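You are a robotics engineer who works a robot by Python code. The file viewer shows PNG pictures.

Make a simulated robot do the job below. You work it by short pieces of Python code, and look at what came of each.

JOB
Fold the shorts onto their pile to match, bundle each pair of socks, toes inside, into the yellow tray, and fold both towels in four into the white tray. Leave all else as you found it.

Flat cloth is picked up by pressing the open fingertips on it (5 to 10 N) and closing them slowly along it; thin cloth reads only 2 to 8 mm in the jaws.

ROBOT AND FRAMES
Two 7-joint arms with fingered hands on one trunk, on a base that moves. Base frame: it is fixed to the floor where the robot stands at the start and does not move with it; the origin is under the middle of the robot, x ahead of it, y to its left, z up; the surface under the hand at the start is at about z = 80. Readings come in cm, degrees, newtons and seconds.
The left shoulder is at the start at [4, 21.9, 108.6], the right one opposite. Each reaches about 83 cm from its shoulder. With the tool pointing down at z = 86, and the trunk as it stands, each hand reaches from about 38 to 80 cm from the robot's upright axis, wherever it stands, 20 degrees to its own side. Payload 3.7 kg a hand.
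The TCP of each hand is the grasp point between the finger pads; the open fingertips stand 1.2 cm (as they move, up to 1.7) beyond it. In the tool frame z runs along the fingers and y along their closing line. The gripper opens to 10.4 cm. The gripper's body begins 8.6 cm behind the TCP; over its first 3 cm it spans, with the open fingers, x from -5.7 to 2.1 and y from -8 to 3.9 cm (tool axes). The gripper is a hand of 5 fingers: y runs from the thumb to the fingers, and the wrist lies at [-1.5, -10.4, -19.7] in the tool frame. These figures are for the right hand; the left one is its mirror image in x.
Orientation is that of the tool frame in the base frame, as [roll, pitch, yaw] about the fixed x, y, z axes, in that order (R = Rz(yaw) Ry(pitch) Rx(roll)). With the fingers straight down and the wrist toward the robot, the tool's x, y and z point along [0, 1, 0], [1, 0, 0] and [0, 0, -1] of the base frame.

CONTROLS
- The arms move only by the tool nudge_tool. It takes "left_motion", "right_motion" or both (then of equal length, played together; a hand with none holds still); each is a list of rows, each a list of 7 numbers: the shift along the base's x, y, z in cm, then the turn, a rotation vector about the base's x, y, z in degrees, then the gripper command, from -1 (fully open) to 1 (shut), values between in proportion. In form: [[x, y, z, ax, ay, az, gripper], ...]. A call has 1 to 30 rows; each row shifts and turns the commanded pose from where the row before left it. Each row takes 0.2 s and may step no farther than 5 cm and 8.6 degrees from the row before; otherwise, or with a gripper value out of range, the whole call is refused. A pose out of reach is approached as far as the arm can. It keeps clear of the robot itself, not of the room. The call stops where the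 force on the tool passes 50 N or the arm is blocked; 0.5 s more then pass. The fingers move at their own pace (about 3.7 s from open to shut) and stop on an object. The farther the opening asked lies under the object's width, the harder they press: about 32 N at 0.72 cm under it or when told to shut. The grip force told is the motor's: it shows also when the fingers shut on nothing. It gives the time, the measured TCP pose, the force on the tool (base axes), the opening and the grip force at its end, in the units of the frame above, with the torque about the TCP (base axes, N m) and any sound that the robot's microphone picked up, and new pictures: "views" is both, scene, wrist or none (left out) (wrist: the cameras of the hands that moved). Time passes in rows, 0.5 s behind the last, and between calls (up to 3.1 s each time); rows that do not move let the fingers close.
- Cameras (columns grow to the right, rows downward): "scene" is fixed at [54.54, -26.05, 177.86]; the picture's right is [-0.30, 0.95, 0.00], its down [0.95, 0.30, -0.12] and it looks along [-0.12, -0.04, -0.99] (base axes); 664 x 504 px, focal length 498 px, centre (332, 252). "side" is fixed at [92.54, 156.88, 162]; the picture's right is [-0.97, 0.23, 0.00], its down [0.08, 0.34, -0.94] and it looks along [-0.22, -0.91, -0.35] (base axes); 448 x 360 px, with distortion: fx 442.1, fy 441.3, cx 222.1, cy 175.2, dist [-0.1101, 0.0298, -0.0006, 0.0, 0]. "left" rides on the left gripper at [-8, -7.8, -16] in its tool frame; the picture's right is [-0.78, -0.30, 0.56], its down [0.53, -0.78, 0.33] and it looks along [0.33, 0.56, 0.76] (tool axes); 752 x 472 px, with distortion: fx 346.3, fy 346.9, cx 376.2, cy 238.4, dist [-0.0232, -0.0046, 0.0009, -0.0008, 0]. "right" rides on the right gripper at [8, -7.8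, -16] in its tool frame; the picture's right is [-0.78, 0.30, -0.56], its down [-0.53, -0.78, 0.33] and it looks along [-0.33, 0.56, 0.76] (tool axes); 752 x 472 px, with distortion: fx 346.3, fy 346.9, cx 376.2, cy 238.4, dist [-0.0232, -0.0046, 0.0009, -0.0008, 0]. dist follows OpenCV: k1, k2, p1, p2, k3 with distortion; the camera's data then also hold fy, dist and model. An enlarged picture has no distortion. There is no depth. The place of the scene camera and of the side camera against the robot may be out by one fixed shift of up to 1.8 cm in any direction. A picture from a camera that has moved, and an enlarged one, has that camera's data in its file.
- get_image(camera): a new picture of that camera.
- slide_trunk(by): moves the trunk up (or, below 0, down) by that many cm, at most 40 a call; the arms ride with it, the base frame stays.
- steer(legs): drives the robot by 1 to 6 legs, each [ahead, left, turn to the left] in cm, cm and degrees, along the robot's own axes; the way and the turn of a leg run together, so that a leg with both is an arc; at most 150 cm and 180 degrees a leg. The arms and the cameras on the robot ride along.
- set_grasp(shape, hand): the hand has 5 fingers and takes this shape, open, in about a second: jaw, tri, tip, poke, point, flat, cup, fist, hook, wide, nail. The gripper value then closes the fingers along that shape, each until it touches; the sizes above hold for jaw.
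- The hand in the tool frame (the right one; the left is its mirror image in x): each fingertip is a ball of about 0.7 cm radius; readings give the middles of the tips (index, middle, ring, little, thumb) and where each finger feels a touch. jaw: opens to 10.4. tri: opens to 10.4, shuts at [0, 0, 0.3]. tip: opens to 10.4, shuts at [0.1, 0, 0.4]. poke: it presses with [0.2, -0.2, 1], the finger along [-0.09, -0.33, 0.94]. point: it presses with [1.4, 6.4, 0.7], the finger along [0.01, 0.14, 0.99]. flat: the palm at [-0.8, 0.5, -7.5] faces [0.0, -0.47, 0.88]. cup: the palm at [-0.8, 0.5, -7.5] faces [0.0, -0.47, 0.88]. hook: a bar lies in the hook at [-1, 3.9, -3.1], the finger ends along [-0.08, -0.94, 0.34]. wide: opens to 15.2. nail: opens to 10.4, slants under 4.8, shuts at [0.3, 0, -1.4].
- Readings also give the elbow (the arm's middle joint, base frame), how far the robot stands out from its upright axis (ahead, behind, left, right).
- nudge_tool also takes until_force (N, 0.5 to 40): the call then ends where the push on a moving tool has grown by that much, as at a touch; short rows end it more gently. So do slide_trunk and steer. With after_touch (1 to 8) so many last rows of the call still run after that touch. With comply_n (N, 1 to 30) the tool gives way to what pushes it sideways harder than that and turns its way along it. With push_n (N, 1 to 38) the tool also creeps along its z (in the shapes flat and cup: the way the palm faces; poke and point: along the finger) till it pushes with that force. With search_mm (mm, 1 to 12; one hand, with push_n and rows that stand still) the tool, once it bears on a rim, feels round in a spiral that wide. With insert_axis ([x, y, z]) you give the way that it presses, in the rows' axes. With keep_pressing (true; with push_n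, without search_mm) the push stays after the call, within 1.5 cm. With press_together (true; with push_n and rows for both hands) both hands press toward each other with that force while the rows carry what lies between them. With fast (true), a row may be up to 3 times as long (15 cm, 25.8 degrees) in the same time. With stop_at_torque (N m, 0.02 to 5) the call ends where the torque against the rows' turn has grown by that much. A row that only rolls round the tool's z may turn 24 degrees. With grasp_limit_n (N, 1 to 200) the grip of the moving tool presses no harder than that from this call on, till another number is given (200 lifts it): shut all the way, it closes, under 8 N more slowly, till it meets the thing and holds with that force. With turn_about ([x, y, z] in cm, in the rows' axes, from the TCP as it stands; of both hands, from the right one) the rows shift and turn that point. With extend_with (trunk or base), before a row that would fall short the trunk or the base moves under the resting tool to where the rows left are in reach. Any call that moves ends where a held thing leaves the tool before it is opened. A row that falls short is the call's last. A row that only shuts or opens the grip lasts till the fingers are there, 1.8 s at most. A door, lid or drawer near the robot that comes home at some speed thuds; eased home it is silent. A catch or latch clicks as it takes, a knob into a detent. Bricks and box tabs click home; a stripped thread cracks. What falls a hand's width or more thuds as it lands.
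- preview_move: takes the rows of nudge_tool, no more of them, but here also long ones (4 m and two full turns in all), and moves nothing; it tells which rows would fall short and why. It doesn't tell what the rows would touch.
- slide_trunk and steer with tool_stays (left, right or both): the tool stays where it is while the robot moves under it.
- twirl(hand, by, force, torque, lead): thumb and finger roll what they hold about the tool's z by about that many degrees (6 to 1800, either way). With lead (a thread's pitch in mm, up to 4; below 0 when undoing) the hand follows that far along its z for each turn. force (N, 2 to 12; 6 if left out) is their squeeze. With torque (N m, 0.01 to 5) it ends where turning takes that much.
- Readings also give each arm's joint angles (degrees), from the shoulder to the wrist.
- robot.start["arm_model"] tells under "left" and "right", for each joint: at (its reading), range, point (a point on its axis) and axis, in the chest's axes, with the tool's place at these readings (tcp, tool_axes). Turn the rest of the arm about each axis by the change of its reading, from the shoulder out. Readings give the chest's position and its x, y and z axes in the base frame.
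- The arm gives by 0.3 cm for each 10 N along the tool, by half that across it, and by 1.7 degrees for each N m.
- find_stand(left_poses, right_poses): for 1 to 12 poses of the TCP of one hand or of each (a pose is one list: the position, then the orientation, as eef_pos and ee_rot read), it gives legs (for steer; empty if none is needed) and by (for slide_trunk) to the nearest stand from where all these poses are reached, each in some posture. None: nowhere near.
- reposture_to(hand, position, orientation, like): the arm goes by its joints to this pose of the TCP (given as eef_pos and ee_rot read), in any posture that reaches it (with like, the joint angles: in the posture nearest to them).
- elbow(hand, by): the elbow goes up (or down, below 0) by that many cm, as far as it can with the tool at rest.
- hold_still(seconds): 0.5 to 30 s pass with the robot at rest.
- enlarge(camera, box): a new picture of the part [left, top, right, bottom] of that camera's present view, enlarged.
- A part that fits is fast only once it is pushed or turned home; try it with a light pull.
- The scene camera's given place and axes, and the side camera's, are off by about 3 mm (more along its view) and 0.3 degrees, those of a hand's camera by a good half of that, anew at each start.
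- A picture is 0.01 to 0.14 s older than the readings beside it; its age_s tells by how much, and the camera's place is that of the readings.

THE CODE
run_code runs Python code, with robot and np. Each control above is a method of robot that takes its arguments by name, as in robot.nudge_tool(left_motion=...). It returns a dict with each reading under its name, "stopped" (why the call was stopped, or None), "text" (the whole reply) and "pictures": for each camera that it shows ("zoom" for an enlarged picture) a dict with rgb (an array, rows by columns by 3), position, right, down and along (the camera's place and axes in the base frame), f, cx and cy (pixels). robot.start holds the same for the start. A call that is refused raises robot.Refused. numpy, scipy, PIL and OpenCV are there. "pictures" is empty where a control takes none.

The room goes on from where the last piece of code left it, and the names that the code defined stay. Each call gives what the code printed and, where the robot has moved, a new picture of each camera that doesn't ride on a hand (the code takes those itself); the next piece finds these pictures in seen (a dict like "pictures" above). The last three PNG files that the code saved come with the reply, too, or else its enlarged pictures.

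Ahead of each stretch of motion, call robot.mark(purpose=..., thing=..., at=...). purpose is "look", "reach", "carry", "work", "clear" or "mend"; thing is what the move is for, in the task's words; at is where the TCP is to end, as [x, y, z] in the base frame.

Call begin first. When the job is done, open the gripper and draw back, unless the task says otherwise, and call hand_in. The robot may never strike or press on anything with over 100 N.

Request:
begin()

```text
The code runs in /workdir/runs/start0.
t: 0.0
left_eef_pos: [59.22, -0.79, 102.78]
left_ee_rot: [180.0, -0.2, 90.5]
left_contact_force: [0.0, 0.0, 0.0]
left_torque: [0.0, 0.0, 0.0]
left_opening: 10.37
left_gripper_force: 0.0
left_shape: jaw
left_fingertips: [[-0.62, 5.82, 0.29], [1.16, 5.88, 0.37], [2.8, 6.11, 0.0], [4.35, 5.7, -1.81], [-0.04, -5.9, 0.21]]
left_joint angles: [86.4, 4.3, -55.4, 73.6, 41.4, -101.2, 51.6]
left_elbow: [35.8, 22.68, 107.79]
right_eef_pos: [32.2, -49.57, 103.88]
right_ee_rot: [-179.6, -0.5, 90.1]
right_contact_force: [0.0, 0.0, 0.0]
right_torque: [0.0, 0.0, 0.0]
right_opening: 10.37
right_gripper_force: 0.0
right_shape: jaw
right_fingertips: [[0.62, 5.92, 0.27], [-1.09, 5.9, 0.36], [-2.76, 5.8, 0.04], [-4.29, 5.71, -1.9], [-0.05, -5.86, 0.16]]
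right_joint angles: [-4.7, 71.8, 56.6, 112.5, 82.6, -107.6, 7.6]
right_elbow: [4.41, -52.62, 100.18]
trunk travel left (down, up): [-32.3, 14.8]
robot x, y, heading: [0.02, 0.2, -0.1]
stands out: [67.0, 39.0, 30.0, 59.0]
chest position: [0.15, -0.26, 108.54]
chest axes: [[1.0, 0.0, -0.0013], [0.0, 1.0, 0.0023], [0.0013, -0.0023, 1.0]]
at 0 s; pictures: scene, side
```

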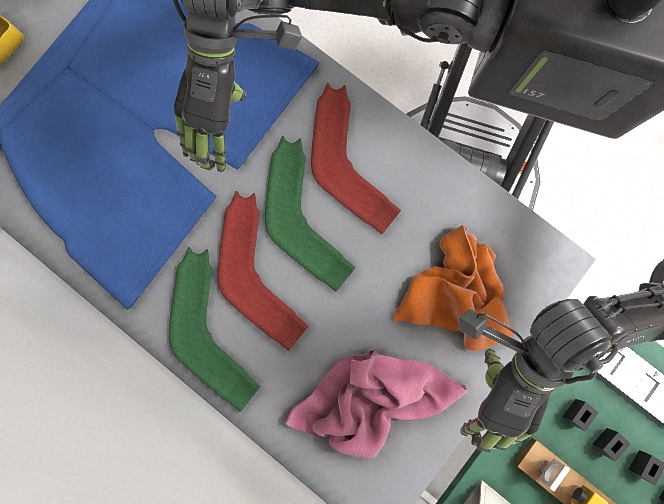

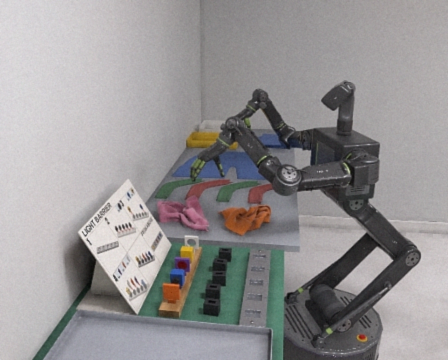

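```python
import numpy as np, cv2
from PIL import Image
print(robot.start.keys())
print(robot.start.get('text'))
print(robot.start['arm_model'])
for c in ['scene','side','left','right']:
    r=robot.get_image(camera=c)
    p=r['pictures'][c]
    print(c,{k:v for k,v in p.items() if k!='rgb'})
    Image.fromarray(p['rgb']).save(f'{c}0.png')
```

```text
dict_keys(['stopped', 'text', 't', 'left_eef_pos', 'left_ee_rot', 'left_contact_force', 'left_torque', 'left_opening', 'left_gripper_force', 'left_shape', 'left_fingertips', 'left_joint angles', 'left_elbow', 'right_eef_pos', 'right_ee_rot', 'right_contact_force', 'right_torque', 'right_opening', 'right_gripper_force', 'right_shape', 'right_fingertips', 'right_joint angles', 'right_elbow', 'trunk travel left (down, up)', 'robot x, y, heading', 'stands out', 'chest position', 'chest axes', 'pictures', 'arm_model'])
t: 0.0
left_eef_pos: [59.22, -0.79, 102.78]
left_ee_rot: [180.0, -0.2, 90.5]
left_contact_force: [0.0, 0.0, 0.0]
left_torque: [0.0, 0.0, 0.0]
left_opening: 10.37
left_gripper_force: 0.0
left_shape: jaw
left_fingertips: [[-0.62, 5.82, 0.29], [1.16, 5.88, 0.37], [2.8, 6.11, 0.0], [4.35, 5.7, -1.81], [-0.04, -5.9, 0.21]]
left_joint angles: [86.4, 4.3, -55.4, 73.6, 41.4, -101.2, 51.6]
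left_elbow: [35.8, 22.68, 107.79]
right_eef_pos: [32.2, -49.57, 103.88]
right_ee_rot: [-179.6, -0.5, 90.1]
right_contact_force: [0.0, 0.0, 0.0]
right_torque: [0.0, 0.0, 0.0]
right_opening: 10.37
right_gripper_force: 0.0
right_shape: jaw
right_fingertips: [[0.62, 5.92, 0.27], [-1.09, 5.9, 0.36], [-2.76, 5.8, 0.04], [-4.29, 5.71, -1.9], [-0.05, -5.86, 0.16]]
right_joint angles: [-4.7, 71.8, 56.6, 112.5, 82.6, -107.6, 7.6]
right_elbow: [4.41, -52.62, 100.18]
trunk travel left (down, up): [-32.3, 14.8]
robot x, y, heading: [0.02, 0.2, -0.1]
stands out: [67.0, 39.0, 30.0, 59.0]
chest position: [0.15, -0.26, 108.54]
chest axes: [[1.0, 0.0, -0.0013], [0.0, 1.0, 0.0023], [0.0013, -0.0023, 1.0]]
{'left': {'at': [86.39, 4.32, -55.36, 73.57, 41.38, -101.24, 51.59], 'range': [[-66.0, 170.0], [-23.0, 147.0], [-147.0, 147.0], [2.0, 144.0], [-164.0, 164.0], [-115.0, 115.0], [-172.0, 172.0]], 'point': [[3.86, 15.31, 0.03], [3.86, 22.16, 0.01], [13.33, 22.88, -0.57], [35.63, 22.91, -0.81], [40.99, 16.35, 3.67], [48.44, 1.13, 14.12], [51.76, 1.15, 9.74]], 'axis': [[0.0, -1.0, 0.0023], [0.0616, 0.0023, 0.9981], [-0.9953, -0.0751, 0.0616], [-0.008, -0.5687, -0.8225], [-0.3743, 0.7645, -0.5249], [-0.619, -0.6274, -0.4724], [-0.6043, -0.0038, 0.7968]], 'slides': [False, False, False, False, False, False, False], 'tcp': [58.96, -0.31, -5.57], 'tool_axes': [[-0.0086, 1.0, -0.0017], [1.0, 0.0086, 0.0031], [0.0031, -0.0017, -1.0]]}, 'right': {'at': [-4.68, 71.76, 56.59, 112.48, 82.58, -107.61, 7.59], 'range': [[-66.0, 170.0], [-23.0, 147.0], [-147.0, 147.0], [2.0, 144.0], [-164.0, 164.0], [-115.0, 115.0], [-172.0, 172.0]], 'point': [[3.86, -14.81, 0.1], [3.86, -21.66, 0.11], [3.62, -30.71, -2.83], [4.29, -52.33, -8.22], [10.1, -53.13, -0.65], [21.56, -50.67, 15.45], [24.86, -50.64, 11.04]], 'axis':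 [[0.0, -1.0, 0.0023], [-0.9968, 0.0002, 0.0803], [-0.0251, -0.9505, -0.3098], [-0.7901, -0.171, 0.5887], [0.5756, 0.1236, 0.8083], [0.1073, -0.9914, 0.0752], [0.5985, 0.004, -0.8011]], 'slides': [False, False, False, False, False, False, False], 'tcp': [31.93, -49.08, -4.31], 'tool_axes': [[-0.0014, 1.0, 0.0039], [1.0, 0.0014, -0.0041], [-0.0041, 0.0039, -1.0]]}}
scene {'position': array([ 54.54, -26.05, 177.86]), 'right': array([-0.2976,  0.9547,  0.    ]), 'down': array([ 0.9475,  0.2953, -0.1225]), 'along': array([-0.1169, -0.0364, -0.9925]), 'f': 497.6, 'cx': 332.0, 'cy': 252.0, 'age_s': 0.087}
side {'position': array([ 92.54, 156.88, 162.  ]), 'right': array([-0.972 ,  0.2348,  0.    ]), 'down': array([ 0.0811,  0.3357, -0.9385]), 'along': array([-0.2204, -0.9122, -0.3454]), 'f': 442.1, 'cx': 222.1, 'cy': 175.2, 'fy': 441.3, 'dist': array([-0.1101,  0.0298, -0.0006,  0.    ,  0.    ]), 'model': 'radial', 'age_s': 0.072}
left {'position': array([ 51.53,  -8.91, 118.69]), 'right': array([-0.2901, -0.7763, -0.5597]), 'down': array([-0.7804,  0.5304, -0.3312]), 'along': array([ 0.5539,  0.3407, -0.7596]), 'f': 346.3, 'cx': 376.2, 'cy': 238.4, 'fy': 346.9, 'dist': array([-0.0232, -0.0046,  0.0009, -0.0008,  0.    ]), 'model': 'radial', 'age_s': 0.025}
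right {'position': array([ 24.53, -41.77, 120.02]), 'right': array([ 0.2998, -0.7811,  0.5478]), 'down': array([-0.7789, -0.532 , -0.3322]), 'along': array([ 0.5509, -0.327 , -0.7678]), 'f': 346.3, 'cx': 376.2, 'cy': 238.4, 'fy': 346.9, 'dist': array([-0.0232, -0.0046,  0.0009, -0.0008,  0.    ]), 'model': 'radial', 'age_s': 0.045}
at 0 s; pictures: side0.png, left0.png, right0.png
```

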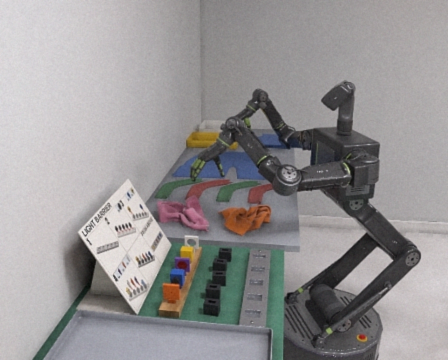

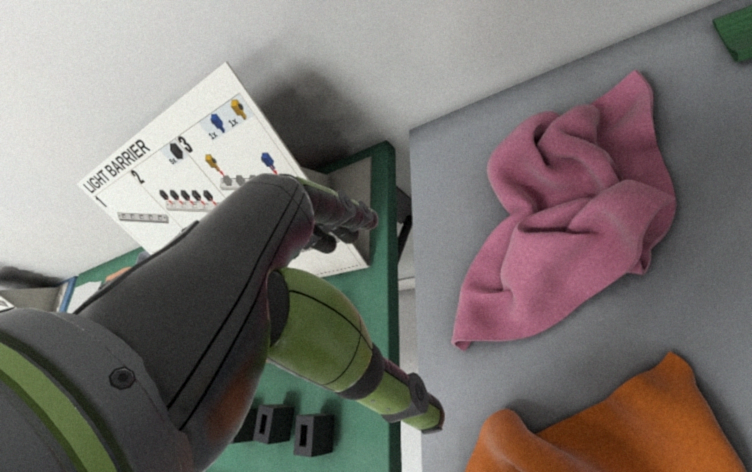

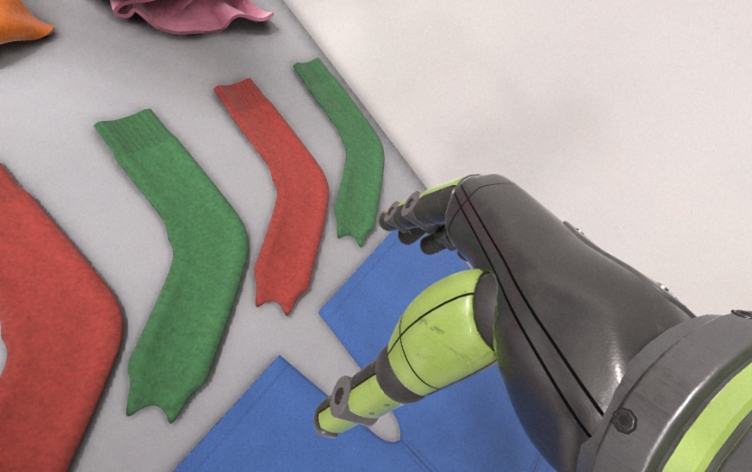

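```python
r=robot.enlarge(camera='side',box=[170,100,320,200])
p=r['pictures']['zoom']; print({k:v for k,v in p.items() if k!='rgb'}, p['rgb'].shape)
Image.fromarray(p['rgb']).save('z1.png')
r=robot.enlarge(camera='scene',box=[0,0,332,252])
p=r['pictures']['zoom']; print({k:v for k,v in p.items() if k!='rgb'}, p['rgb'].shape)
Image.fromarray(p['rgb']).save('z2.png')
r=robot.enlarge(camera='scene',box=[150,60,420,430])
p=r['pictures']['zoom']; print({k:v for k,v in p.items() if k!='rgb'}, p['rgb'].shape)
Image.fromarray(p['rgb']).save('z3.png')
```

```text
{'position': array([ 92.54, 156.88, 162.  ]), 'right': array([-0.972 ,  0.2348,  0.    ]), 'down': array([ 0.0811,  0.3357, -0.9385]), 'along': array([-0.2204, -0.9122, -0.3454]), 'f': 1310.9, 'cx': 155.0, 'cy': 254.7, 'age_s': 0.072} (358, 448, 3)
{'position': array([ 54.54, -26.05, 177.86]), 'right': array([-0.2976,  0.9547,  0.    ]), 'down': array([ 0.9475,  0.2953, -0.1225]), 'along': array([-0.1169, -0.0364, -0.9925]), 'f': 995.2, 'cx': 664.0, 'cy': 504.0, 'age_s': 0.087} (504, 664, 3)
{'position': array([ 54.54, -26.05, 177.86]), 'right': array([-0.2976,  0.9547,  0.    ]), 'down': array([ 0.9475,  0.2953, -0.1225]), 'along': array([-0.1169, -0.0364, -0.9925]), 'f': 677.8, 'cx': 396.0, 'cy': 261.5, 'age_s': 0.087} (504, 664, 3)
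at 0 s; pictures: z1.png, z2.png, z3.png
```

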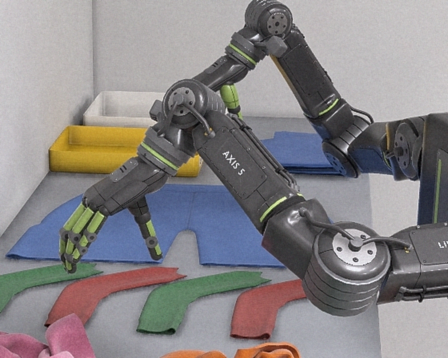

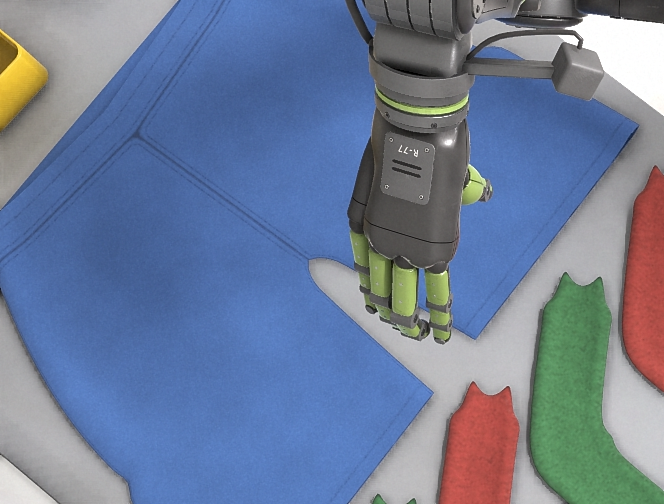

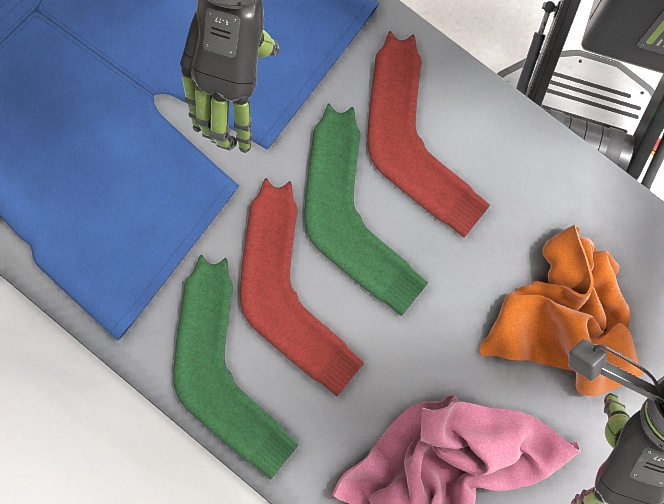

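```python
from scipy.spatial.transform import Rotation as Rot
def ray(p,u,v):
    fx=p['f']; fy=p.get('fy',fx)
    x=(u-p['cx'])/fx; y=(v-p['cy'])/fy
    if 'dist' in p and p['dist'] is not None:
        K=np.array([[fx,0,p['cx']],[0,fy,p['cy']],[0,0,1.]])
        q=cv2.undistortPoints(np.array([[[u,v]]],float),K,np.array(p['dist'],float))[0,0]
        x,y=q
    d=np.array(p['along'])+x*np.array(p['right'])+y*np.array(p['down'])
    return d/np.linalg.norm(d)
def px2w(p,u,v,z=80.):
    d=ray(p,u,v); o=np.array(p['position'])
    return o+d*(z-o[2])/d[2]
def w2px(p,P):
    P=np.asarray(P,float); q=P-np.array(p['position'])
    zc=q@np.array(p['along']); x=q@np.array(p['right'])/zc; y=q@np.array(p['down'])/zc
    fx=p['f']; fy=p.get('fy',fx)
    r2=x*x+y*y
    if 'dist' in p and p['dist'] is not None:
        k1,k2,p1,p2,k3=p['dist']
        rad=1+k1*r2+k2*r2**2+k3*r2**3
        xd=x*rad+2*p1*x*y+p2*(r2+2*x*x); yd=y*rad+p1*(r2+2*y*y)+2*p2*x*y
        x,y=xd,yd
    u=fx*x+p['cx']; v=fy*y+p['cy']
    bad=(zc<=1)|(r2>3.5)
    u=np.where(bad,-1e4,u); v=np.where(bad,-1e4,v)
    return np.stack([u,v],-1)
def tri(obs):
    A=np.zeros((3,3)); b=np.zeros(3)
    for p,u,v in obs:
        d=ray(p,u,v); M=np.eye(3)-np.outer(d,d); A+=M; b+=M@np.array(p['position'])
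    X=np.linalg.solve(A,b)
    res=[np.linalg.norm(np.cross(X-np.array(p['position']),ray(p,u,v))) for p,u,v in obs]
    return X,np.round(res,2)
pics={c:robot.get_image(camera=c)['pictures'][c] for c in ['scene','side','left','right']}
P0=pics
S=pics['scene']
for n,(u,v) in dict(corner=(595,259),near1=(420,129),near2=(330,62),far1=(0,229),far2=(325,503),left2=(420,500),left1=(540,335)).items():
    print(n,px2w(S,u,v).round(1))
print(tri([(S,595,259),(pics['side'],299,249)]))
print(tri([(S,286,425),(pics['left'],638,70)]))
print(tri([(S,384,234),(pics['side'],262,204)]))
print(tri([(S,260,387),(pics['right'],293,64),(pics['left'],713,20)]))
print(tri([(S,216,197),(pics['right'],319,313)]))
print(tri([(S,355,268),(pics['right'],94,126)]))
```

```text
corner [28.9 20.4 80. ]
near1 [ 13.5 -20.   80. ]
near2 [  5.1 -41.9  80. ]
far1 [ 58.3 -94.2  80. ]
far2 [ 88.4 -16.8  80. ]
left2 [82.7 -0.1 80. ]
left1 [46.5 13.7 80. ]
(array([29.03645121, 21.05943346, 78.19385357]), array([0.64, 0.64]))
(array([ 76.99841807, -27.90787284,  81.87767127]), array([0.27, 0.27]))
(array([ 33.63904354, -20.09371488,  78.96826915]), array([2.7, 2.7]))
(array([ 73.26868681, -34.629835  ,  81.7320274 ]), array([1.56, 1.96, 3.28]))
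(array([ 39.18912309, -55.46907969,  79.17246172]), array([0.02, 0.02]))
(array([ 44.60360816, -24.18107006,  80.35517033]), array([0.23, 0.23]))
at 0 s; pictures: none, as the robot has not moved
```

```python
TH=np.radians(-21.1)
RT=np.array([[np.cos(TH),-np.sin(TH),0],[np.sin(TH),np.cos(TH),0],[0,0,1]])  # table->base
def T2B(p): return np.asarray(p,float)@RT.T
def B2T(p): return np.asarray(p,float)@RT
def px2t(p,u,v,z=80.): return B2T(px2w(p,u,v,z))
def ortho(p,xr=(10,95),yr=(-130,40),z=80.,s=6,grid=10,name=None):
    # picture: up = +X (away from robot), left=+Y
    H=int((xr[1]-xr[0])*s); W=int((yr[1]-yr[0])*s)
    X=xr[1]-(np.arange(H)+.5)/s; Y=yr[1]-(np.arange(W)+.5)/s
    XX,YY=np.meshgrid(X,Y,indexing='ij')
    P=T2B(np.stack([XX,YY,np.full_like(XX,z)],-1))
    uv=w2px(p,P).astype(np.float32)
    im=cv2.remap(np.ascontiguousarray(p['rgb']),uv[...,0],uv[...,1],cv2.INTER_CUBIC)
    raw=im.copy()
    if grid:
        ov=im.copy()
        for x in range(int(np.ceil(xr[0]/grid))*grid,int(xr[1])+1,grid):
            r=int((xr[1]-x)*s); cv2.line(ov,(0,r),(W,r),(255,255,255),1)
        for y in range(int(np.ceil(yr[0]/grid))*grid,int(yr[1])+1,grid):
            c=int((yr[1]-y)*s); cv2.line(ov,(c,0),(c,H),(255,255,255),1)
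        im=cv2.addWeighted(ov,0.3,im,0.7,0)
        for x in range(int(np.ceil(xr[0]/grid))*grid,int(xr[1])+1,grid):
            r=int((xr[1]-x)*s); cv2.putText(im,str(x),(2,r-2),cv2.FONT_HERSHEY_SIMPLEX,0.4,(255,255,0),1)
        for y in range(int(np.ceil(yr[0]/grid))*grid,int(yr[1])+1,grid):
            c=int((yr[1]-y)*s); cv2.putText(im,str(y),(c+2,12),cv2.FONT_HERSHEY_SIMPLEX,0.4,(255,255,0),1)
    if name: Image.fromarray(im).save(name)
    return raw
ortho(S,xr=(10,95),yr=(-100,40),s=8,name='o1.png')
r=robot.enlarge(camera='side',box=[180,110,300,180]); Z=r['pictures']['zoom']
Image.fromarray(Z['rgb']).resize((1344,int(Z['rgb'].shape[0]*3)),Image.LANCZOS).save('z1.png')
ortho(Z,xr=(10,95),yr=(-190,-30),s=6,name='o2.png')
```

```text
at 0 s; pictures: o1.png, z1.png, o2.png
```

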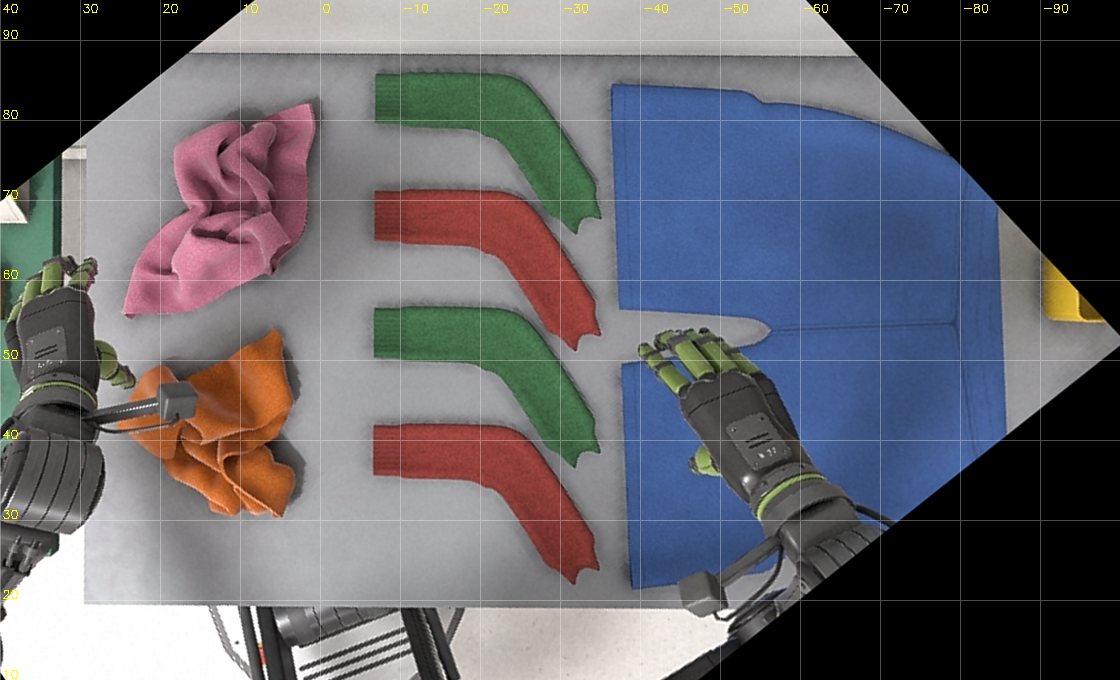

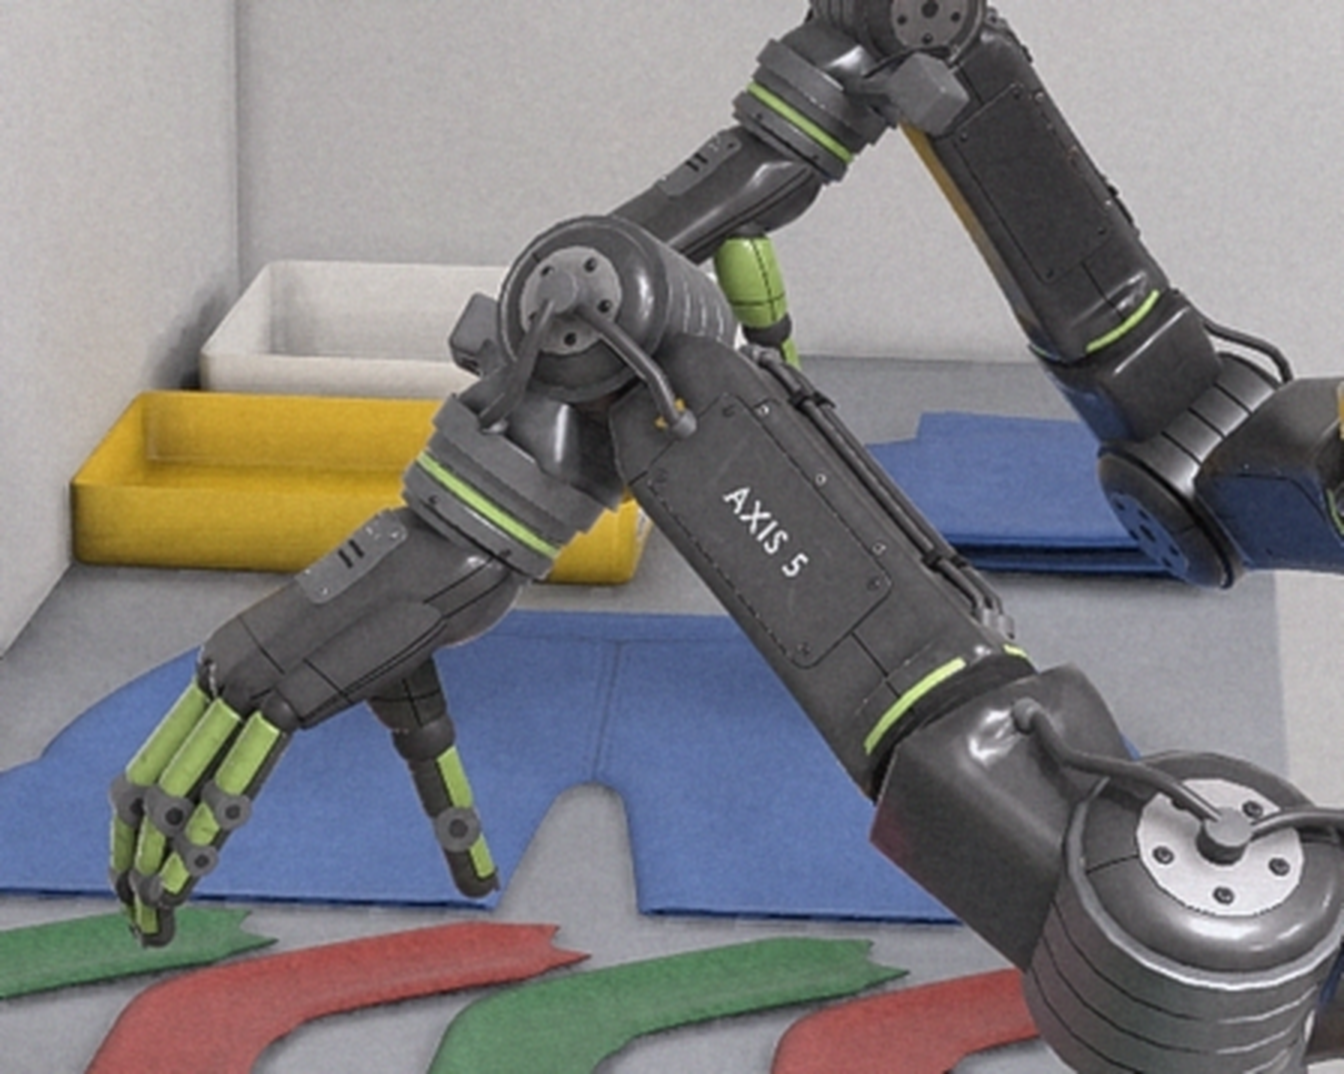

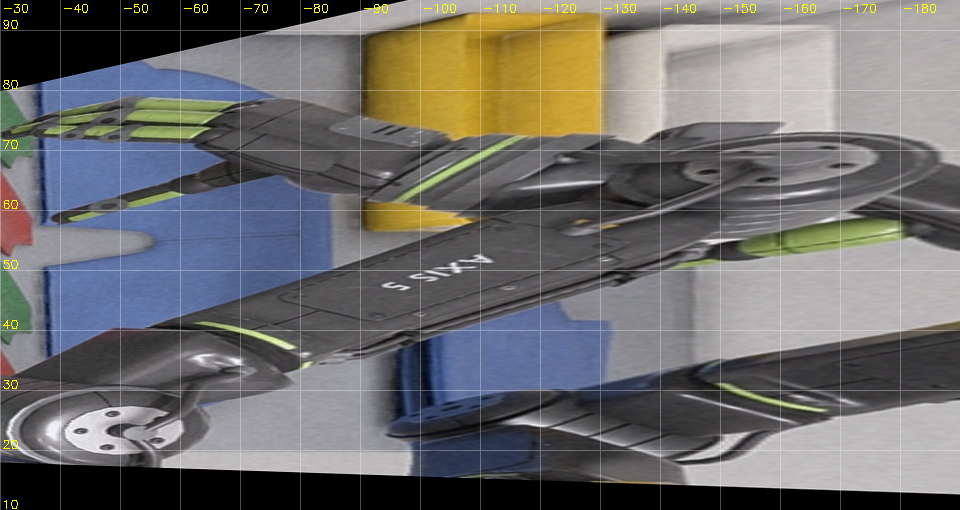

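```python
def zoom(cam,box,name=None,scale=1):
    p=robot.enlarge(camera=cam,box=box)['pictures']['zoom']
    if name:
        im=Image.fromarray(p['rgb'])
        if scale!=1: im=im.resize((int(im.width*scale),int(im.height*scale)),Image.LANCZOS)
        im.save(name)
    return p
Zp=zoom('side',[240,120,300,165],'z1.png',2)
Zs=zoom('side',[205,170,275,215],'z2.png',2)
Zc=zoom('scene',[270,210,400,360],'z3.png',1.5)
```

```text
at 0 s; pictures: z1.png, z2.png, z3.png
```

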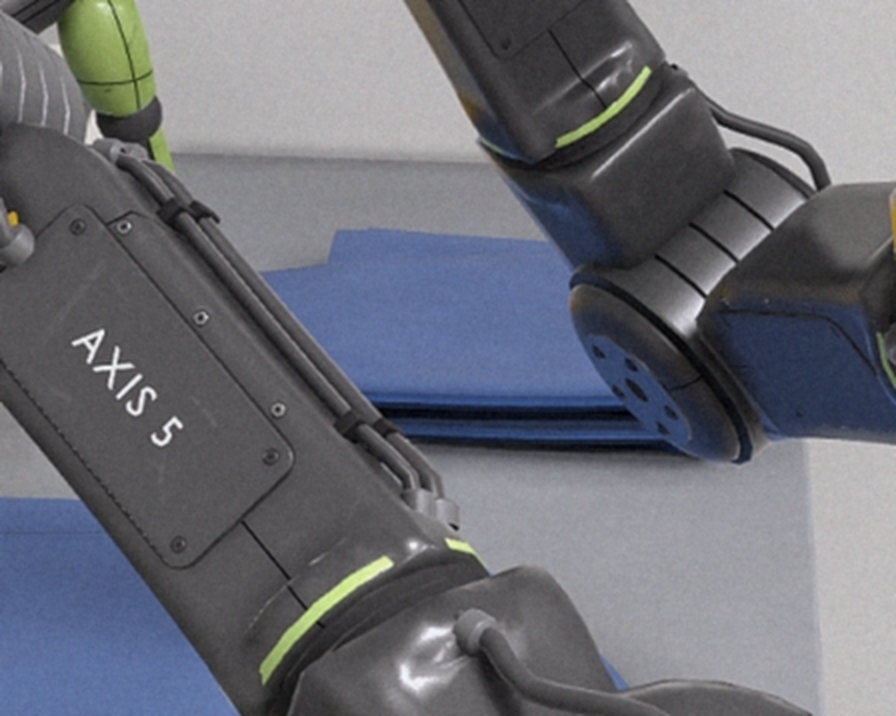

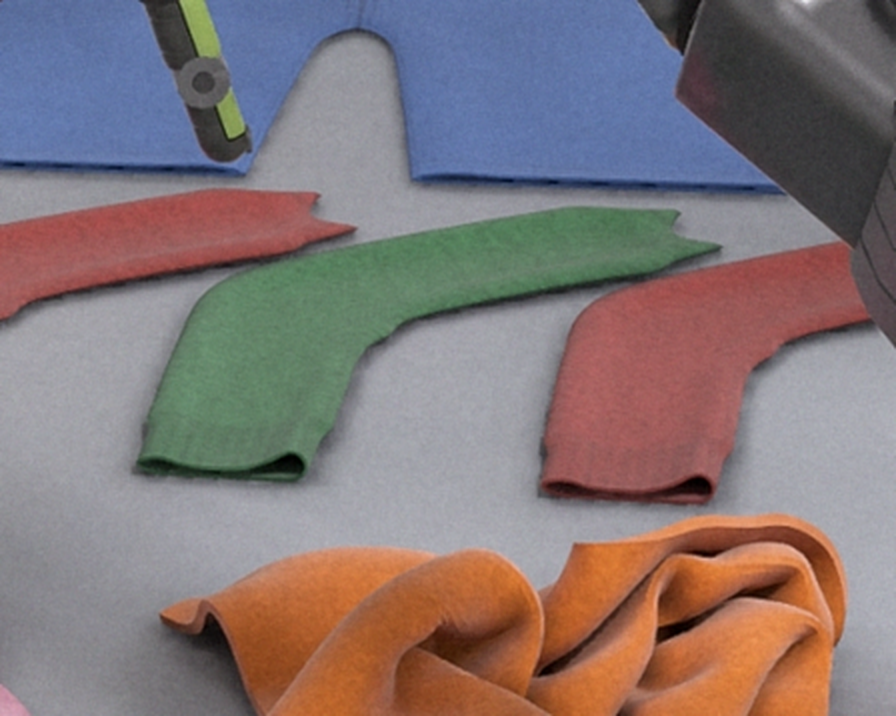

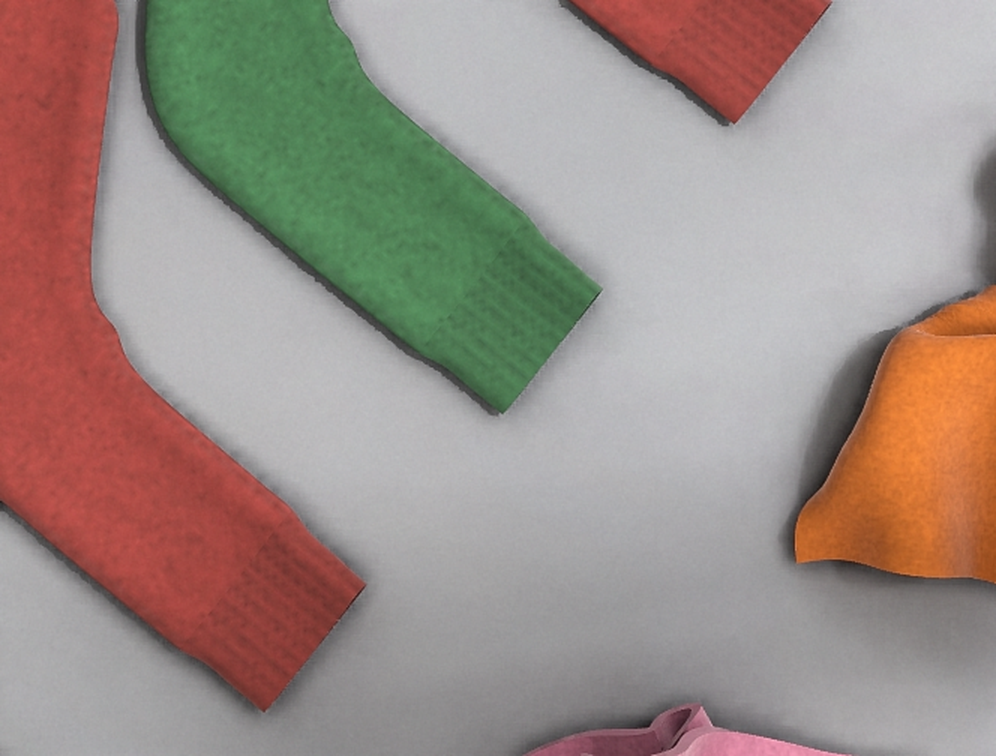

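```python
from scipy.optimize import least_squares
AM=robot.start['arm_model']
def fk(h,q,full=False):
    m=AM[h]; R=np.eye(3); t=np.zeros(3); pts=[]
    for i in range(7):
        a=np.array(m['axis'][i]); a=a/np.linalg.norm(a); p=np.array(m['point'][i])
        pts.append(R@p+t)
        Ri=Rot.from_rotvec(a*np.radians(q[i]-m['at'][i])).as_matrix()
        t=R@(p-Ri@p)+t; R=R@Ri
    pos=R@np.array(m['tcp'])+t; Rt=R@np.array(m['tool_axes']).T
    return (pos,Rt,pts) if full else (pos,Rt)
def ik(h,pos,R,q0=None,n=4,marg=3):
    m=AM[h]; lo=np.array(m['range'])[:,0]+marg; hi=np.array(m['range'])[:,1]-marg
    best=None; rng=np.random.default_rng(0)
    for k in range(n):
        qs=np.clip(np.array(q0 if q0 is not None else [30,30,0,80,60,-90,20],float)+(rng.normal(0,35,7) if k else 0),lo+1,hi-1)
        def f(q):
            p,Rr=fk(h,q)
            return np.r_[p-pos,20*Rot.from_matrix(Rr@R.T).as_rotvec(),0.0005*(q-qs)]
        s=least_squares(f,qs,bounds=(lo,hi),max_nfev=40)
        e=np.linalg.norm(s.fun[:6])
        if best is None or e<best[0]: best=(e,s.x)
        if e<0.1: break
    return best
R0=np.array([[0,1,0],[1,0,0],[0,0,-1.]]).T
def Rt(yaw=0,pitch=0,roll=0):
    # tool orientation in the table frame: yaw of thumb->fingers line (0 = +X), pitch>0 tilts the fingertips toward the fingers' side (forward), roll about the closing line
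    return Rot.from_euler('z',yaw,degrees=True).as_matrix()@Rot.from_euler('y',-pitch,degrees=True).as_matrix()@Rot.from_euler('x',roll,degrees=True).as_matrix()@R0
import time
t0=time.time()
for cz in [100,108.5,116,123]:
    for yaw in [0,-45,-90]:
        s=''
        for x in range(20,86,5):
            e,q=ik('left',np.array([x,20,81-cz]),Rt(yaw),n=2)
            s+=' %d'%x if e<0.3 else ' ..'
        print(cz,yaw,s)
print(time.time()-t0)
```

```text
100 0  .. .. .. .. 40 45 50 55 60 65 70 75 .. ..
100 -45  .. .. .. 35 40 45 50 55 60 65 70 .. .. ..
100 -90  .. 25 30 35 40 45 50 55 60 .. .. .. .. ..
108.5 0  .. .. .. .. 40 45 50 55 60 65 70 75 .. ..
108.5 -45  .. .. .. 35 40 45 50 55 60 65 70 .. .. ..
108.5 -90  .. 25 30 35 40 45 50 55 60 .. .. .. .. ..
116 0  .. .. .. 35 40 45 50 55 60 65 70 .. .. ..
116 -45  .. .. 30 35 40 45 50 55 60 65 .. .. .. ..
116 -90  20 25 30 35 40 45 50 55 60 .. .. .. .. ..
123 0  .. 25 30 35 40 45 50 55 60 65 70 .. .. ..
123 -45  20 25 30 35 40 45 50 55 60 65 .. .. .. ..
123 -90  20 25 30 35 40 45 50 55 .. .. .. .. .. ..
9.93282175064087
at 0 s; pictures: none, as the robot has not moved
```

```python
ST={'r':robot.start}
def upd(r):
    if 'left_eef_pos' in r: ST['r']=r
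    return r
def base_pose():
    x,y,h=ST['r']['robot x, y, heading']; p=B2T([x,y,0]); return np.array([p[0],p[1],h-np.degrees(TH)])
def leg_to(X,Y,H=0.,frm=None):
    b=base_pose() if frm is None else frm
    dth=np.radians(H-b[2]); d=np.array([X-b[0],Y-b[1]])
    a=np.radians(b[2])+dth/2
    v=np.array([[np.cos(a),np.sin(a)],[-np.sin(a),np.cos(a)]])@d/np.sinc(dth/2/np.pi)
    return [float(round(v[0],2)),float(round(v[1],2)),float(round(np.degrees(dth),2))]
def pose(h):
    r=ST['r']; return B2T(r[h+'_eef_pos']), RT.T@Rot.from_euler('xyz',r[h+'_ee_rot'],degrees=True).as_matrix()
def ypr(R):
    y,p,r=Rot.from_matrix(R@R0.T).as_euler('ZYX',degrees=True); return np.array([y,-p,r])
def show(r=None):
    r=r or ST['r']
    print('t',r['t'],'stopped',r['stopped'],'base',base_pose().round(1),'chest z',r['chest position'][2])
    for h in ['left','right']:
        p,R=pose(h)
        print(' ',h,p.round(2),ypr(R).round(1),'F',B2T(r[h+'_contact_force']).round(1),'open',r[h+'_opening'],'gf',r[h+'_gripper_force'],'q',r[h+'_joint angles'],'elb',B2T(r[h+'_elbow']).round(0))
def pic(c,name=None):
    p=robot.get_image(camera=c)['pictures'][c]
    if name: Image.fromarray(p['rgb']).save(name)
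    return p
leg=leg_to(-3,-63); print(leg)
robot.mark(purpose='reach',thing='shorts',at=[float(v) for v in T2B([56,-64,103])])
r=upd(robot.steer(legs=[leg])); print(r['text']); show()
R1=pic('right','r1.png'); L1=pic('left','l1.png')
ortho(R1,xr=(10,95),yr=(-150,-50),z=82,s=8,name='o1.png')
```

```text
[-14.49, -61.94, -21.0]
t: 4.1
left_eef_pos: [29.7, -79.77, 102.74]
left_ee_rot: [-179.9, -0.1, 69.5]
left_contact_force: [-0.1, -0.3, 0.2]
left_torque: [0.05, -0.01, 0.03]
left_opening: 10.37
left_gripper_force: 0.1
left_shape: jaw
left_fingertips: [[-0.62, 5.82, 0.29], [1.16, 5.88, 0.37], [2.8, 6.11, 0.0], [4.35, 5.7, -1.81], [-0.04, -5.9, 0.21]]
left_joint angles: [86.4, 4.4, -55.3, 73.6, 41.4, -101.3, 51.5]
left_elbow: [16.1, -49.59, 107.72]
right_eef_pos: [-13.03, -115.61, 103.96]
right_ee_rot: [-179.6, -0.4, 69.1]
right_contact_force: [-0.3, 0.2, 0.0]
right_torque: [-0.01, -0.04, 0.0]
right_opening: 10.37
right_gripper_force: 0.2
right_shape: jaw
right_fingertips: [[0.62, 5.92, 0.27], [-1.09, 5.9, 0.36], [-2.76, 5.8, 0.04], [-4.29, 5.71, -1.9], [-0.05, -5.86, 0.16]]
right_joint angles: [-4.7, 71.9, 56.5, 112.6, 82.7, -107.6, 7.8]
right_elbow: [-40.1, -108.61, 100.3]
trunk travel left (down, up): [-32.3, 14.8]
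robot x, y, heading: [-25.4, -57.97, -21.2]
stands out: [67.0, 39.0, 30.0, 59.0]
chest position: [-25.29, -58.13, 108.56]
chest axes: [[0.9333, -0.359, -0.0015], [0.359, 0.9333, 0.0012], [0.001, -0.0016, 1.0]]
t 4.1 stopped None base [ -2.8 -63.2  -0.1] chest z 108.56
  left [ 56.43 -63.73 102.74] [ 0.6 -0.1  0.1] F [ 0.  -0.3  0.2] open 10.37 gf 0.1 q [86.4, 4.4, -55.3, 73.6, 41.4, -101.3, 51.5] elb [ 33. -40. 108.]
  right [  29.46 -112.55  103.96] [ 0.2 -0.4  0.4] F [-0.4  0.1  0. ] open 10.37 gf 0.2 q [-4.7, 71.9, 56.5, 112.6, 82.7, -107.6, 7.8] elb [   2. -116.  100.]
at 4 s; pictures: scene, side, r1.png, l1.png, o1.png
```

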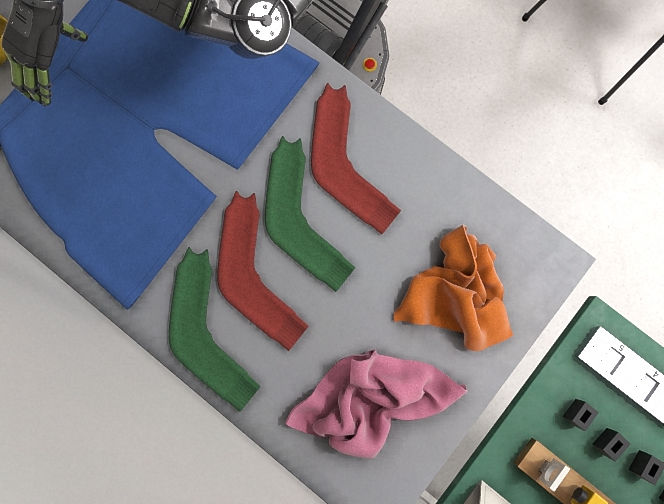

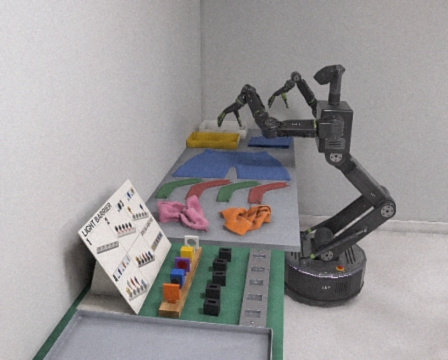

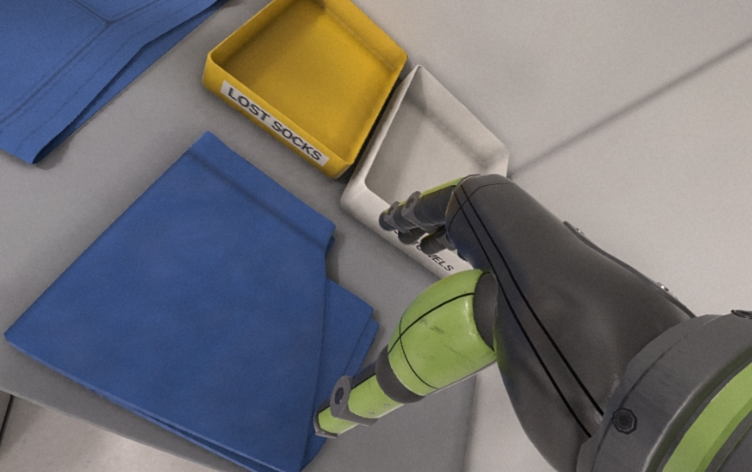

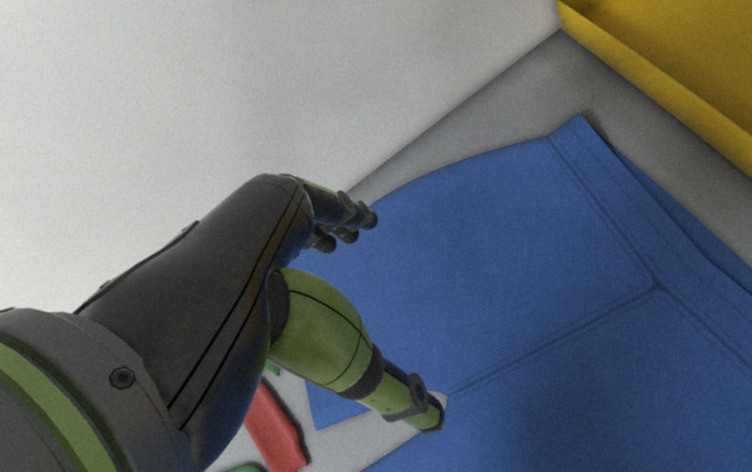

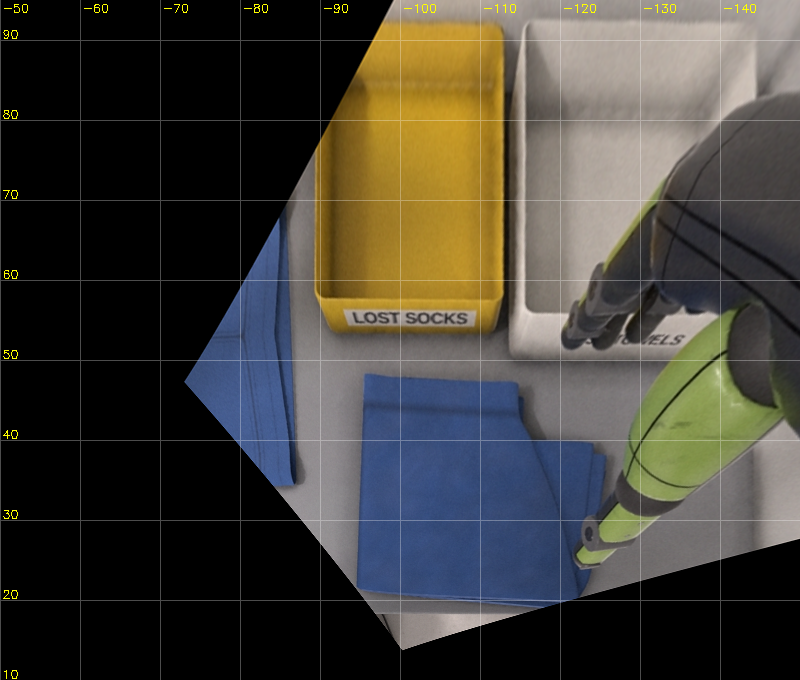

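```python
Zp=zoom('side',[240,122,300,162],'z1.png',2.2)
Zr=zoom('right',[0,110,420,472],'z2.png',1.5)
ortho(R1,xr=(12,56),yr=(-132,-86),z=82.5,s=18,grid=5,name='o1.png')
```

```text
at 4 s; pictures: z1.png, z2.png, o1.png
```

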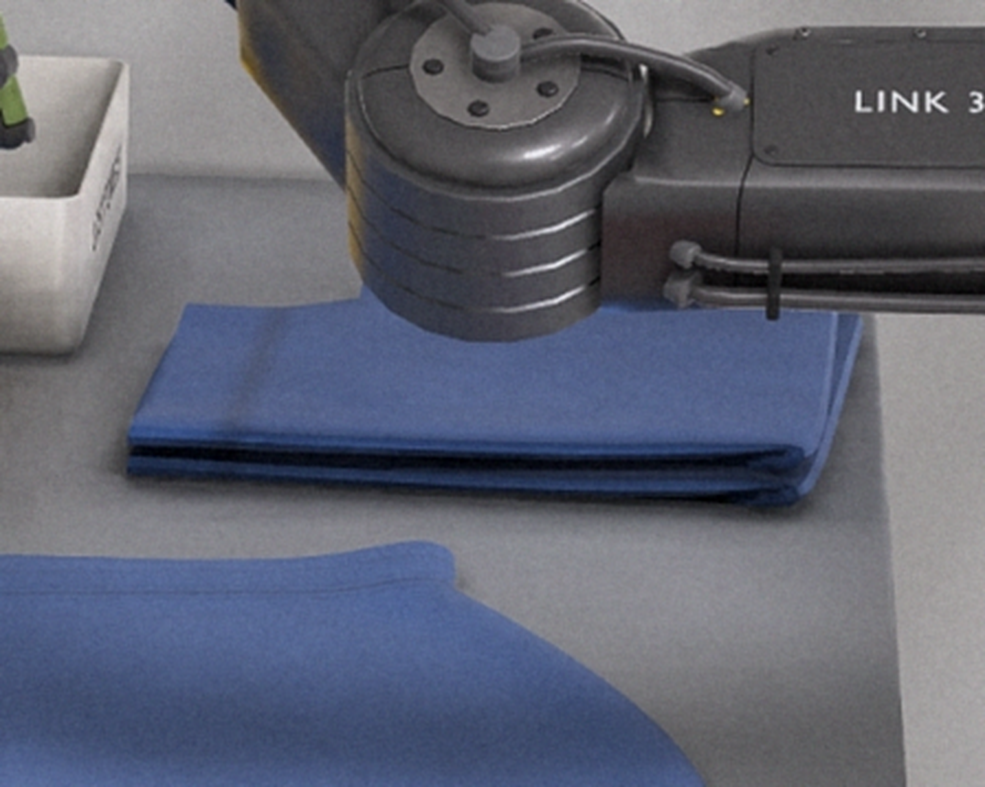

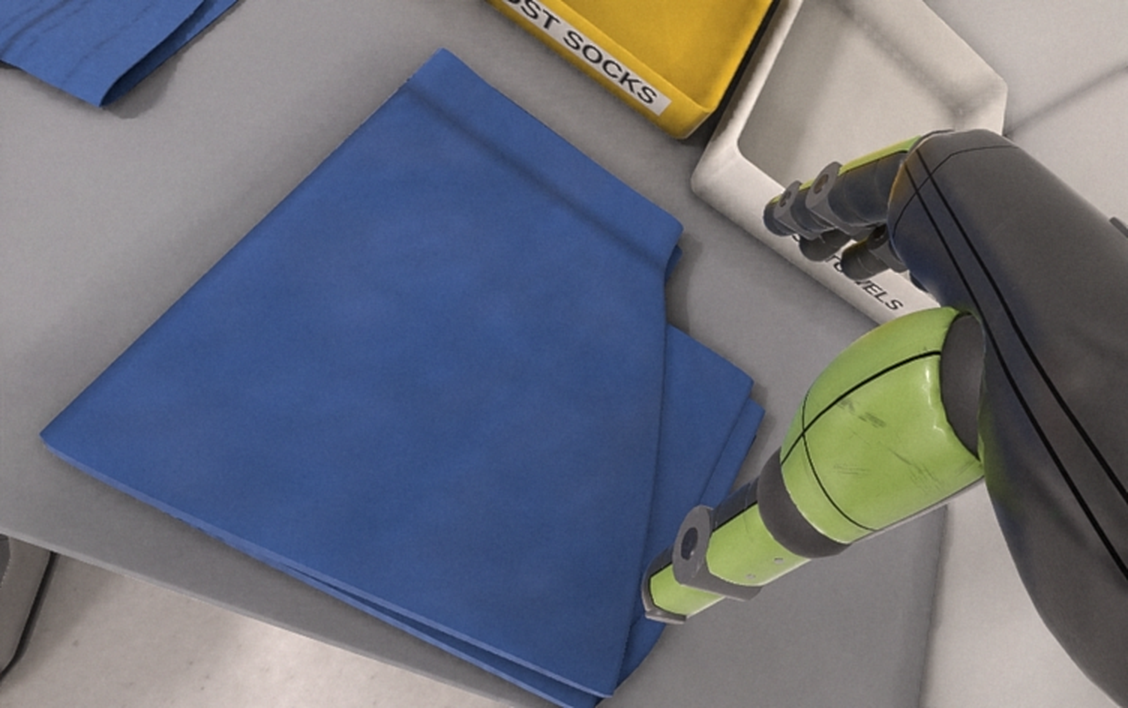

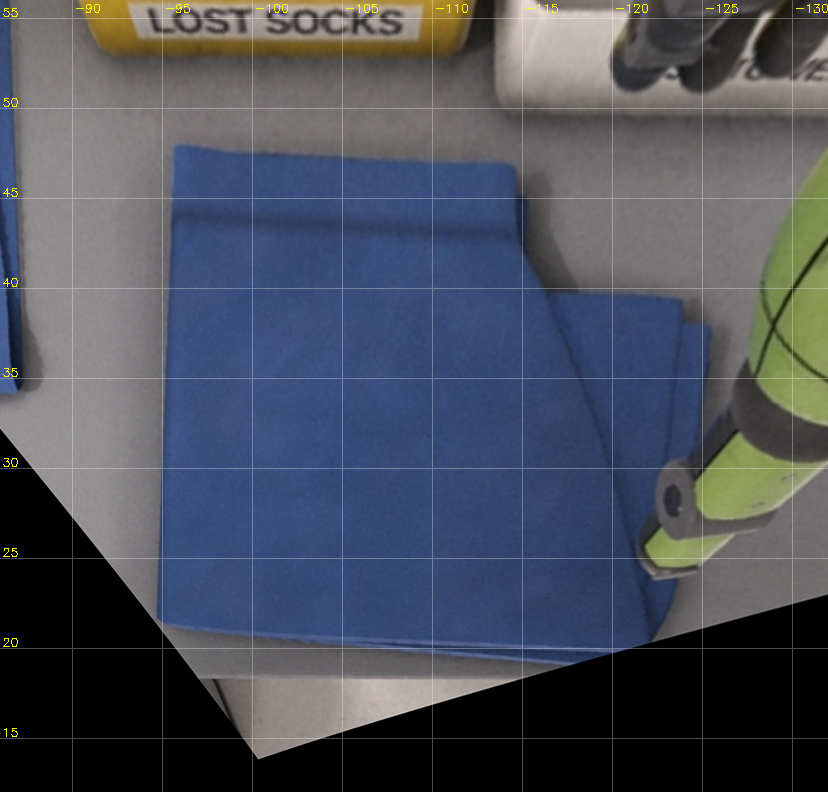

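```python
S1=pic('scene')
a=ortho(S1,xr=(15,95),yr=(-95,-30),z=80.3,s=9,grid=5,name='o1.png')
b=ortho(L1,xr=(15,95),yr=(-95,-30),z=80.3,s=9,grid=5,name='o2.png')
c=ortho(R1,xr=(15,95),yr=(-95,-30),z=80.3,s=9,grid=5,name='o3.png')
print('waist centre', B2T(tri([(L1,656,287),(R1,108,24)])[0]), tri([(L1,656,287),(R1,108,24)])[1], B2T(tri([(L1,656,287),(S1,69,67)])[0]), B2T(tri([(R1,108,24),(S1,69,67)])[0]))
print('pile corner',B2T(tri([(Zr,443/1.5,48/1.5),(Zp,130/2.2,433/2.2)])[0]),B2T(tri([(Zr,42/1.5,436/1.5),(Zp,806/2.2,447/2.2)])[0]))
```

```text
waist centre [ 54.95799545 -78.77090658  79.34100914] [0.07 0.07] [ 54.61409505 -78.49085327  80.80892145] [ 54.40977999 -79.09503235  79.91022335]
pile corner [ 48.93389304 -95.6097816   81.73893474] [ 22.18681485 -94.94326133  82.63738311]
at 4 s; pictures: o1.png, o2.png, o3.png
```

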